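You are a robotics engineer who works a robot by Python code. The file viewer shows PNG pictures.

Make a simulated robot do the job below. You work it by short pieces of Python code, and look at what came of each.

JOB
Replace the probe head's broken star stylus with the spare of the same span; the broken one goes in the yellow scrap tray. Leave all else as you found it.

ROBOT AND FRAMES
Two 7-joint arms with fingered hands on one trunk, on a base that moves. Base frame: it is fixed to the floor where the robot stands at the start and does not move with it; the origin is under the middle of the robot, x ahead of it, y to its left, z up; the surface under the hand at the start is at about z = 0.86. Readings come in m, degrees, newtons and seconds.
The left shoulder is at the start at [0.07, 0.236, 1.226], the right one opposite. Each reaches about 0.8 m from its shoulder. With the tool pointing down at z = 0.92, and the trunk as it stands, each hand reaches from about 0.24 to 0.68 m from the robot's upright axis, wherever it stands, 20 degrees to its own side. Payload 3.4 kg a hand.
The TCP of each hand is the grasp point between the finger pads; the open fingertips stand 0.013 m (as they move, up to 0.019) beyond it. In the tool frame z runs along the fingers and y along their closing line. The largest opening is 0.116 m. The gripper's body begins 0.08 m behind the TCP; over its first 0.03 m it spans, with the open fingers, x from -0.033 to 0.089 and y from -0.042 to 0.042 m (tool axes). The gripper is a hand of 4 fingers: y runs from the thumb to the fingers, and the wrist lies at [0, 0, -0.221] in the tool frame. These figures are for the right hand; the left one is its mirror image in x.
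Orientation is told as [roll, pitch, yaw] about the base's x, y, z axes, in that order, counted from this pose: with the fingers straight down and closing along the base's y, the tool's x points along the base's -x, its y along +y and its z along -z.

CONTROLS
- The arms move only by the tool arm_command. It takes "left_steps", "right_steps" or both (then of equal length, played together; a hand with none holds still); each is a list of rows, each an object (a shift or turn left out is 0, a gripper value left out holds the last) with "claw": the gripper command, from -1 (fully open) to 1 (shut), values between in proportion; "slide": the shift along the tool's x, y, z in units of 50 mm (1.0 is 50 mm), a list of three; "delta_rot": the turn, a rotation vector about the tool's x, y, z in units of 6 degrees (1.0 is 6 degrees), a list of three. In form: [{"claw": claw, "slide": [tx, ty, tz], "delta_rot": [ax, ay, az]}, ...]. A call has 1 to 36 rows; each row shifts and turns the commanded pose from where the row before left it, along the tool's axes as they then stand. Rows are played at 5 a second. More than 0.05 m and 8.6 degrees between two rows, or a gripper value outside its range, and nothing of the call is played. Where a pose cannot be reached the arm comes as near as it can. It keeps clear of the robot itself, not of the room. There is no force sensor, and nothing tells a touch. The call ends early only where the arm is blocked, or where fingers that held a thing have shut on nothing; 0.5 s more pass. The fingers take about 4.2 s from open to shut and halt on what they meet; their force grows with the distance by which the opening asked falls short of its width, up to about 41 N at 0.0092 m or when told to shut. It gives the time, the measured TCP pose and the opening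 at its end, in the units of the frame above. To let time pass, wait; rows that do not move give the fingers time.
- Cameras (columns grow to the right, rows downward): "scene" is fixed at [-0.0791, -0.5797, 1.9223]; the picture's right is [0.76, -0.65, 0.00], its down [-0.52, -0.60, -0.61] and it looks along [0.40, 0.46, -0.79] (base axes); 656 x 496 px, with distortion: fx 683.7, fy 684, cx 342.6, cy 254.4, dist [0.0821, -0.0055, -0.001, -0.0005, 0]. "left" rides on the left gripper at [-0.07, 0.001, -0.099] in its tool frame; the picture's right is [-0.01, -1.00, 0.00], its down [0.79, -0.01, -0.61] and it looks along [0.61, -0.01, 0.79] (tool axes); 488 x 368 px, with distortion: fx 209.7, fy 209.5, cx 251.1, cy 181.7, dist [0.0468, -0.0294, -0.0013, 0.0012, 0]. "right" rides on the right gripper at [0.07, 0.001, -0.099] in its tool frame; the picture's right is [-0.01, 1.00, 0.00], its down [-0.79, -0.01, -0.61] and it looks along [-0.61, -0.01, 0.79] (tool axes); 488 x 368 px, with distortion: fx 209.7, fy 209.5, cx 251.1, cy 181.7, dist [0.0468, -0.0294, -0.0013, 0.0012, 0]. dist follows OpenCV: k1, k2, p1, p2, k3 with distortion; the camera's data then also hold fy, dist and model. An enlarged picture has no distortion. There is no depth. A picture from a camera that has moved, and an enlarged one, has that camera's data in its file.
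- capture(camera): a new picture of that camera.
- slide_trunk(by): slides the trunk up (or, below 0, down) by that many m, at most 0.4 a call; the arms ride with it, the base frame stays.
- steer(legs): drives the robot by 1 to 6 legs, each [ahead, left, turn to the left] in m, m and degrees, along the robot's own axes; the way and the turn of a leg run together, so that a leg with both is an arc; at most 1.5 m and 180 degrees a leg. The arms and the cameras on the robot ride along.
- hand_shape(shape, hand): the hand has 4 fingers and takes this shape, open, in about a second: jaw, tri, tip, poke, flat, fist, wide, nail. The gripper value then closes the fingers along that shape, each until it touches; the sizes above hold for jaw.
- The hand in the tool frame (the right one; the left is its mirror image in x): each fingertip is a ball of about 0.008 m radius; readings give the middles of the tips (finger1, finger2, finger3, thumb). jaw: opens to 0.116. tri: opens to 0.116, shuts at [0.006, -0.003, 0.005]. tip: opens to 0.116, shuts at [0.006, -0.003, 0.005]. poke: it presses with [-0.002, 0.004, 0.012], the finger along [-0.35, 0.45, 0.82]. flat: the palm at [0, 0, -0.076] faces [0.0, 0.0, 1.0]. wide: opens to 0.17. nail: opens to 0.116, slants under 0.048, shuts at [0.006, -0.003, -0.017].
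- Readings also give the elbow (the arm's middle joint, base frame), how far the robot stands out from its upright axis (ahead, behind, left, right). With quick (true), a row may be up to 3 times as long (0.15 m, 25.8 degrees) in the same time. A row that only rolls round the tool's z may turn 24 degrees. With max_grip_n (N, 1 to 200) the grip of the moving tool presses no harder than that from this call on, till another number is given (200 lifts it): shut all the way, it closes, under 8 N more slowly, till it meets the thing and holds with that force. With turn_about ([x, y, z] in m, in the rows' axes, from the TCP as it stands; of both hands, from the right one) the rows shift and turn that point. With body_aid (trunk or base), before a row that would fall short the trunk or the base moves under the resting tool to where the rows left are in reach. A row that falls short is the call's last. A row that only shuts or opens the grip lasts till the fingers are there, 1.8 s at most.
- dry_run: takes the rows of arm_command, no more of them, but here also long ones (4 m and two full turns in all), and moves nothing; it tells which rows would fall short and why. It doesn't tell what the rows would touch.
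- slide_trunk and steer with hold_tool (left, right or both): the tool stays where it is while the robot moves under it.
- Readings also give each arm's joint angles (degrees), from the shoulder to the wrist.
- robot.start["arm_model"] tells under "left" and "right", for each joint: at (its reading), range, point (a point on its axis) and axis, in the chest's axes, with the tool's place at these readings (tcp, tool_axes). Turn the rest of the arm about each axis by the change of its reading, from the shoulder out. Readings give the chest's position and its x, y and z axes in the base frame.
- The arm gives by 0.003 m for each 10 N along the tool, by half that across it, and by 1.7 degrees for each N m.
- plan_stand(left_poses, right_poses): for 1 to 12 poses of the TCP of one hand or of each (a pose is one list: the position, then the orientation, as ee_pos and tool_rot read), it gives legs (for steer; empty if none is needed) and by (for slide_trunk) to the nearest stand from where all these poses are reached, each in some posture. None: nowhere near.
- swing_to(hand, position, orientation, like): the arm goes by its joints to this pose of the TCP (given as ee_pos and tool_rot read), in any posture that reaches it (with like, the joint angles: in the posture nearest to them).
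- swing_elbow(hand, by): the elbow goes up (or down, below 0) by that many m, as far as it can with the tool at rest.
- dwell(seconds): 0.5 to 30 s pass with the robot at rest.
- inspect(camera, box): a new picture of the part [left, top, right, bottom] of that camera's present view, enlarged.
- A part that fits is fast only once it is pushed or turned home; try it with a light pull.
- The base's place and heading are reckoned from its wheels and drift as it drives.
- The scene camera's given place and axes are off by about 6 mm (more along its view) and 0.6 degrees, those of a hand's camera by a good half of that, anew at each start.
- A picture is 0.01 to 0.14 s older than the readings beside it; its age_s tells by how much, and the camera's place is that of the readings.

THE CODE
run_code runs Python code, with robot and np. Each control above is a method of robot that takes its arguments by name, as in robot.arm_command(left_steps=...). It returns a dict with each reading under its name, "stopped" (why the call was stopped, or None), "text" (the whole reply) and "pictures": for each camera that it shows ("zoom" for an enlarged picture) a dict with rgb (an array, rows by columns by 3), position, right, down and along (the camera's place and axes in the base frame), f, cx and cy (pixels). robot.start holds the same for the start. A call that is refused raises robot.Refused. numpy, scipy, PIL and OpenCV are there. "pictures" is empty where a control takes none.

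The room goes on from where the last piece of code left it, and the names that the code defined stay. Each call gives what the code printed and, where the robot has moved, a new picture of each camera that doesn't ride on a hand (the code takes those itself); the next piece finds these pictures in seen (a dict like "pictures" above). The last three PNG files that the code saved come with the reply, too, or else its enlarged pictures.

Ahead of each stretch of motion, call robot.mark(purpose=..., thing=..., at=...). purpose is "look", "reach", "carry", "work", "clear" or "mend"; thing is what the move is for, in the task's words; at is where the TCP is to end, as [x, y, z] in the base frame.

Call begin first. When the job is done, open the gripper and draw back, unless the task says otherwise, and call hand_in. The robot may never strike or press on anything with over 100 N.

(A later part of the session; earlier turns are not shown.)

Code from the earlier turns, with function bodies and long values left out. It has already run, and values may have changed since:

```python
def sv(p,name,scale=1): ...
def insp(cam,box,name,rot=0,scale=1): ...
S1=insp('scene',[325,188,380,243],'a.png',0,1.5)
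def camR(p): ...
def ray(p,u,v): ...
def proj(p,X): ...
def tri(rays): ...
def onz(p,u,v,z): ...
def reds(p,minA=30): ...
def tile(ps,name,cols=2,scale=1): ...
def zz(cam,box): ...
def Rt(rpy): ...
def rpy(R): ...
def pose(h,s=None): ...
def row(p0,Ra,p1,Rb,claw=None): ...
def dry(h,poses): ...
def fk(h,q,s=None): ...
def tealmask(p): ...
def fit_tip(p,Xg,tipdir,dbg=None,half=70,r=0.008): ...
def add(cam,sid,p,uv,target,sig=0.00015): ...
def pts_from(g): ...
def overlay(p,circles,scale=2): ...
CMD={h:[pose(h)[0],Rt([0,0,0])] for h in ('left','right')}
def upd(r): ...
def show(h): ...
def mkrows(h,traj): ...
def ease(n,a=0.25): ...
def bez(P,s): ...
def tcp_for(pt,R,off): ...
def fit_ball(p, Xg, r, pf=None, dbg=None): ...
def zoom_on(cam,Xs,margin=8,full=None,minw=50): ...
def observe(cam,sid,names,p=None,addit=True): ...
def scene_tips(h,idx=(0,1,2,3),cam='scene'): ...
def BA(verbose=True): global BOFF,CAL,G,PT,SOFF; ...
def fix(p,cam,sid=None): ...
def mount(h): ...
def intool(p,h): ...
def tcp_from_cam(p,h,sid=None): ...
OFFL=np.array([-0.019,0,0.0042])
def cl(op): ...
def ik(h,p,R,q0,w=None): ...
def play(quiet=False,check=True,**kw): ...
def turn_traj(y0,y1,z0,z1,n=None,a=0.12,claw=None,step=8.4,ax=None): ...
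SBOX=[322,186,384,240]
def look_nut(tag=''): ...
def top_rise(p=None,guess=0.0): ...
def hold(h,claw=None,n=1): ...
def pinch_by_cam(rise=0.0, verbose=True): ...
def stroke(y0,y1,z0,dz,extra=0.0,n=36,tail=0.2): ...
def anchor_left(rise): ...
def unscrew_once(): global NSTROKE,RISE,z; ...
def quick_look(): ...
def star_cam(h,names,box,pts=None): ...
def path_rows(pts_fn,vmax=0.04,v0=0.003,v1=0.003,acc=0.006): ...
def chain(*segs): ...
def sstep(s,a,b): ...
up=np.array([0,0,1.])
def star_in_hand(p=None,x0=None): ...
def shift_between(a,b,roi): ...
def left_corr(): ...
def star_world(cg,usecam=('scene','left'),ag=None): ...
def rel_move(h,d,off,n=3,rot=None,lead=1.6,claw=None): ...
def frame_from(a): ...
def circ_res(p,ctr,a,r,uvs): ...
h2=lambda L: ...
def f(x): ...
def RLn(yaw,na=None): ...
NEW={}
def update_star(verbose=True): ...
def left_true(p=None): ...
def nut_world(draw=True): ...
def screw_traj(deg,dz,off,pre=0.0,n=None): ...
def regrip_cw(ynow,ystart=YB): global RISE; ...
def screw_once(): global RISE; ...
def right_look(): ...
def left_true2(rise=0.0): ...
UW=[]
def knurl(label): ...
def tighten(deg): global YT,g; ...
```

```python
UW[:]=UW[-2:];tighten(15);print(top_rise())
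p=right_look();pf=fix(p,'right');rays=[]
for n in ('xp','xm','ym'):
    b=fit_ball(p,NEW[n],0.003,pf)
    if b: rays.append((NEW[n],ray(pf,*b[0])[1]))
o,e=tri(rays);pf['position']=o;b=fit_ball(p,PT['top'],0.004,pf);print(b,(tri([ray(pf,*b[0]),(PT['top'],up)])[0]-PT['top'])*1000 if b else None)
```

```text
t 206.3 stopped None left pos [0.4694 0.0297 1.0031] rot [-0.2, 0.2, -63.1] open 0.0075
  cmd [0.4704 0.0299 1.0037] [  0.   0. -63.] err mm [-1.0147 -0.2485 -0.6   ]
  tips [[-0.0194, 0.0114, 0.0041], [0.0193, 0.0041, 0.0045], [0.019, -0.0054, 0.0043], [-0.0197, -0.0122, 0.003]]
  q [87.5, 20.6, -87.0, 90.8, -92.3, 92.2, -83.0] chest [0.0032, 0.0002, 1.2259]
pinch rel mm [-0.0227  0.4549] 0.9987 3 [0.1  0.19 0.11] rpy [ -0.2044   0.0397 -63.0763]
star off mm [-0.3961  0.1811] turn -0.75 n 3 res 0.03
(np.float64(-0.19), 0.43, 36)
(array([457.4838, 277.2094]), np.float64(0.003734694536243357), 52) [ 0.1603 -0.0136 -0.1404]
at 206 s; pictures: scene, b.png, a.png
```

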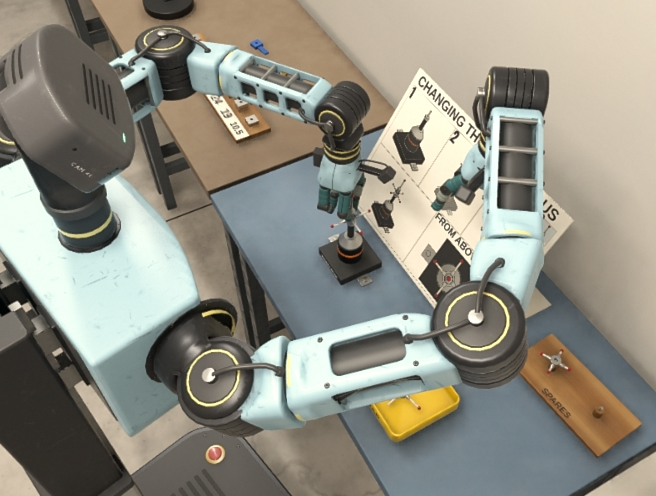

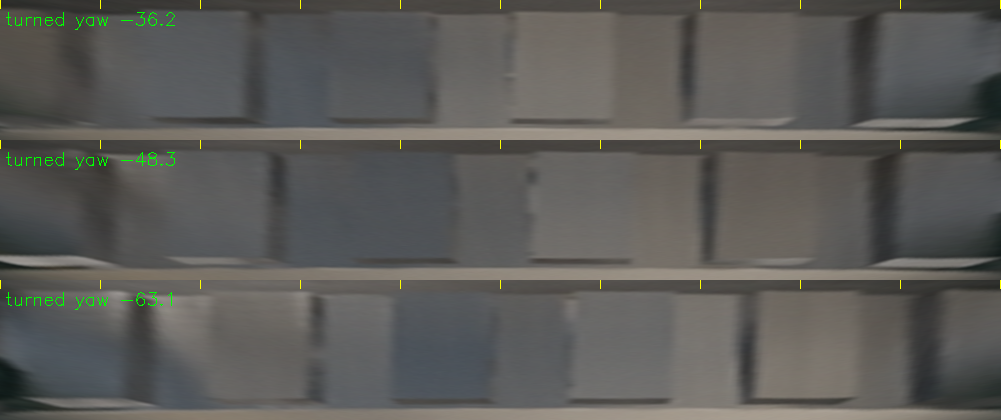

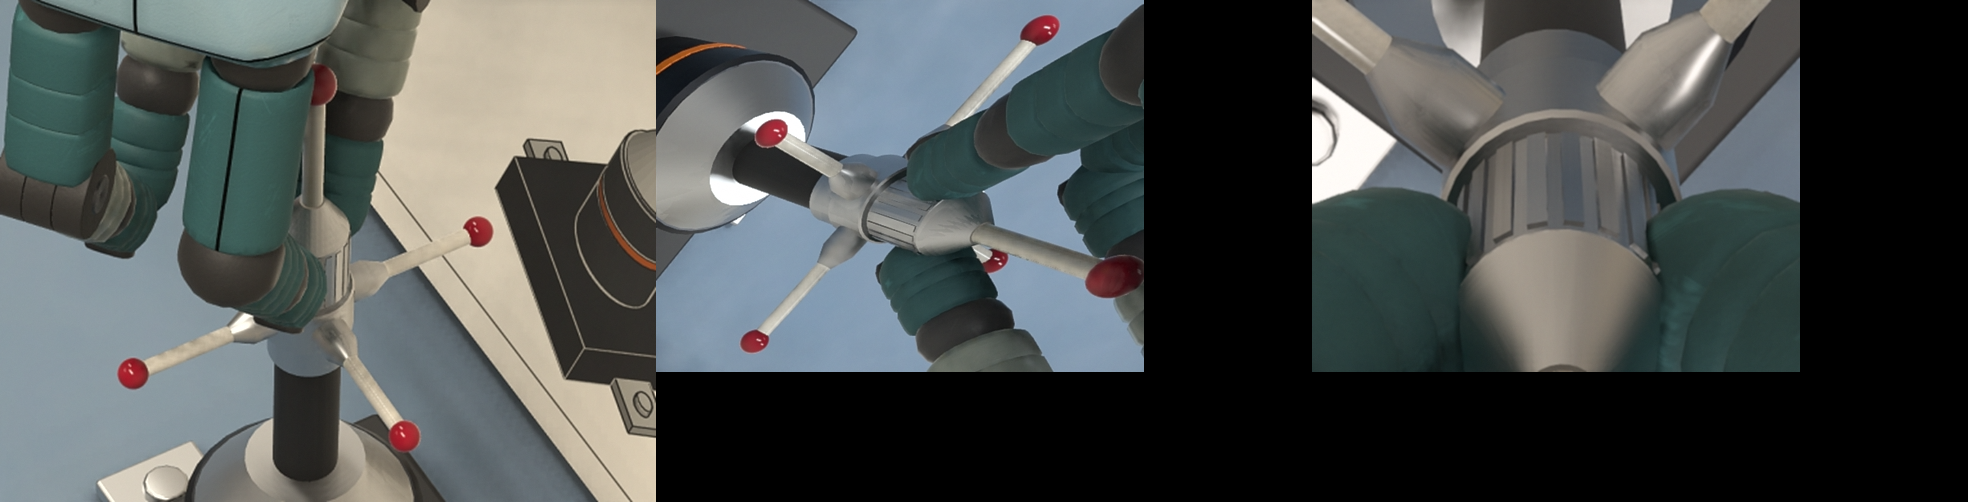

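```python
b0=top_rise()
robot.mark(purpose='work',thing='light pull on the centre stylus',at=[float(x) for x in CMD['left'][0]+0.0025*up])
play(left=rel_move('left',[0,0,0.0025],OFFL,2))
print(b0,top_rise());update_star();left_true2(-0.0001)
tile([zz('scene',SBOX),right_look()],'a.png',2)
```

```text
t 207.0 stopped None left pos [0.4693 0.0299 1.0034] rot [-0.3, 0.3, -63.3] open 0.0075
  cmd [0.4704 0.0299 1.0062] [  0.   0. -63.] err mm [-1.1147 -0.0485 -2.8   ]
  tips [[-0.0194, 0.0114, 0.0041], [0.0193, 0.0041, 0.0045], [0.019, -0.0054, 0.0043], [-0.0197, -0.0122, 0.003]]
  q [87.5, 20.8, -87.0, 91.0, -92.2, 92.3, -83.0] chest [0.0043, -0.0008, 1.226]
(np.float64(-0.19), 0.43, 36) (np.float64(-0.17), 0.43, 40)
star off mm [-0.3961  0.1816] turn -0.75 n 3 res 0.03
pinch rel mm [-0.1142  0.5505] 0.9991 3 [0.04 0.08 0.06] rpy [ -0.1848   0.2542 -63.1651]
at 207 s; pictures: scene, a.png
```

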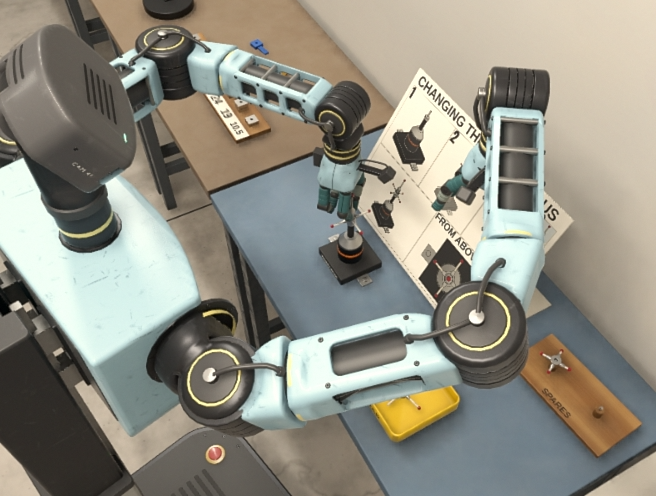

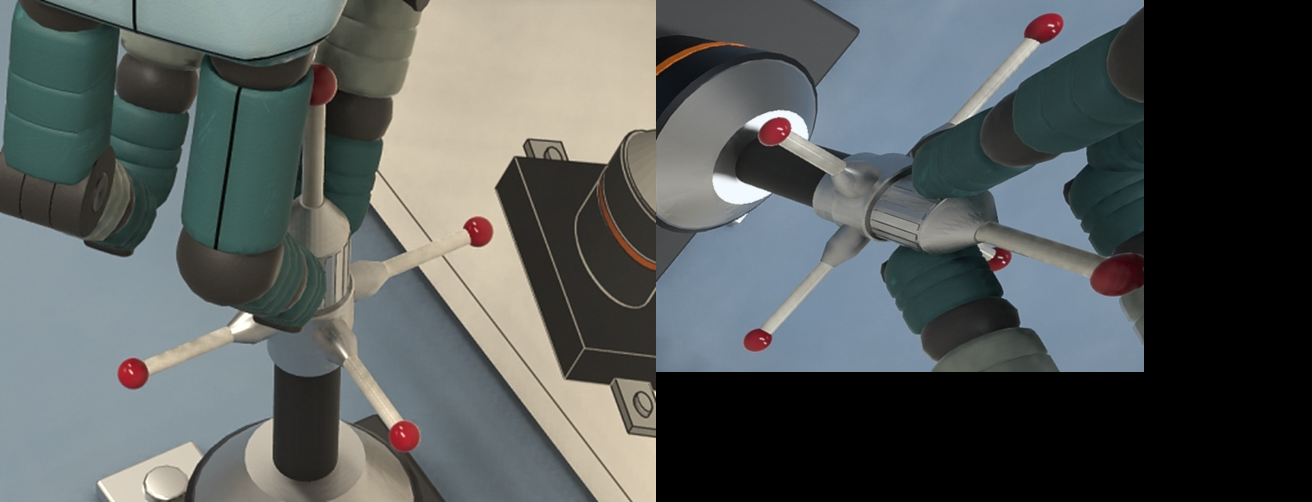

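```python
R=CMD['left'][1];g0=CMD['left'][0]+R@OFFL;END=np.array([0.42,0.13,1.17])
robot.mark(purpose='clear',thing='probe head with its new star stylus',at=[float(x) for x in tcp_for(END,R,OFFL)])
play(left=hold('left',cl(0.032)),quiet=True)
pl=path_rows(chain([g0,g0+0.075*up],[g0+0.075*up,g0+0.13*up,END]),0.03,0.002,0.002,0.004)
n=len(pl);tl=[(tcp_for(p,R,OFFL),R,cl(0.032)+(-1-cl(0.032))*(i+1)/n) for i,(p,s) in enumerate(pl)]
tl[-1]=(tl[-1][0],R,-1.0)
play(left=tl)
print('rise',top_rise());update_star()
F1=zz('scene',[325,188,380,243]);F2=zz('scene',[340,325,470,450]);F3=zz('scene',[520,330,640,450]);F4=zz('scene',[300,180,410,300])
observe('scene',None,['b1','b2','b3','b4'],F3,False)
tile([F1,F4,F2,F3],'a.png',2)
```

```text
t 211.6 stopped None left pos [0.4115 0.1477 1.1736] rot [-0.1, -0.1, -63.2] open 0.1162
  cmd [0.4114 0.1469 1.1742] [  0.   0. -63.] err mm [ 0.1258  0.7709 -0.6   ]
  tips [[-0.0186, 0.0659, 0.0047], [0.019, 0.0661, 0.0055], [0.019, -0.0667, 0.0053], [-0.0192, -0.0659, 0.0051]]
  q [109.9, 43.9, -82.3, 107.5, -69.2, 105.5, -85.6] chest [0.0034, -0.0004, 1.2282]
rise (np.float64(0.04), 0.0, 68)
star off mm [-0.3648  0.2341] turn -0.58 n 4 res 0.06
scene b1 [255.2965  88.348 ] r 2.88 inl 52 off mm [0.0028 0.0018 0.0022]
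scene b2 [171.1389  99.5895] r 2.76 inl 59 off mm [0.0039 0.1279 0.0285]
scene b3 [200.7707 177.4659] r 2.85 inl 67 off mm [ 0.0596 -0.0189  0.0329]
scene b4 [286.0899 165.7131] r 2.74 inl 59 off mm [-0.0042 -0.0409 -0.009 ]
at 212 s; pictures: scene, a.png
```

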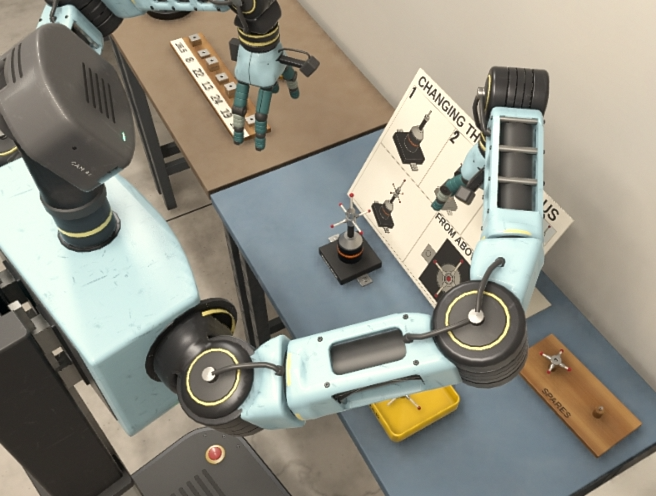

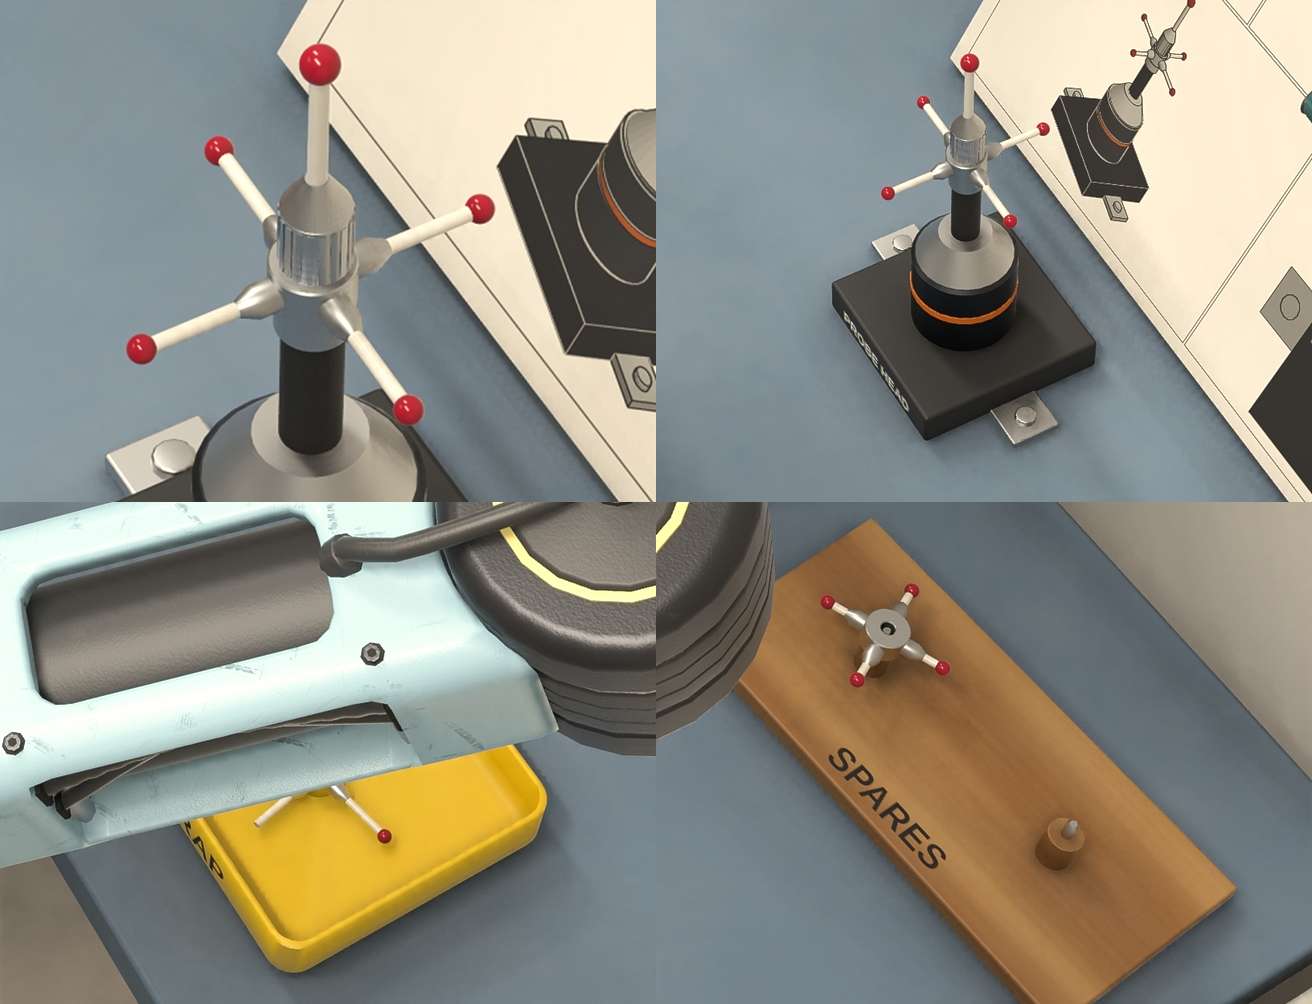

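```python
print(top_rise(S1),top_rise(F1),[top_rise(zz('scene',[325,188,380,243])) for _ in range(3)])
print(shift_between(S1,F1,(296,40,344,70)),shift_between(S1,F1,(285,178,350,240)),shift_between(S1,F1,(110,420,200,480)))
tile([S1['rgb'][150:370,230:400],F1['rgb'][150:370,230:400]],'a.png',2,4)
```

```text
(np.float64(0.01), 0.02, 67) (np.float64(0.0), 0.03, 69) [(np.float64(0.01), 0.03, 70), (np.float64(0.0), 0.03, 70), (np.float64(0.0), 0.03, 70)]
(array([0.0099, 0.0443], dtype=float32), 0.9989378556583072) (array([-0.3432, -0.0393], dtype=float32), 0.9382961303159324) (array([0.02  , 0.0142], dtype=float32), 0.9992182965995171)
at 212 s; pictures: a.png
```

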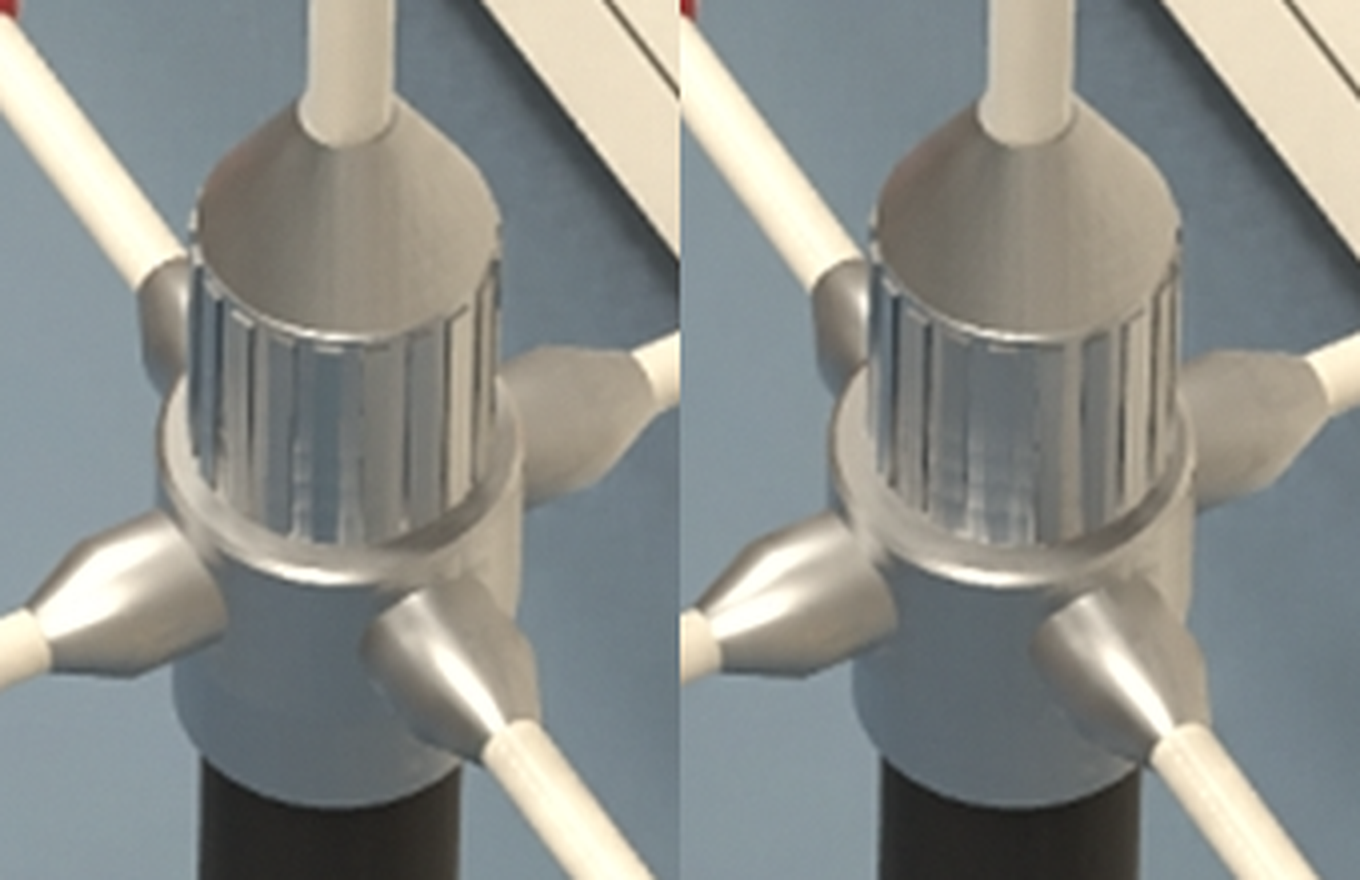

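Request:
hand_in()

```text
Handed in.
```

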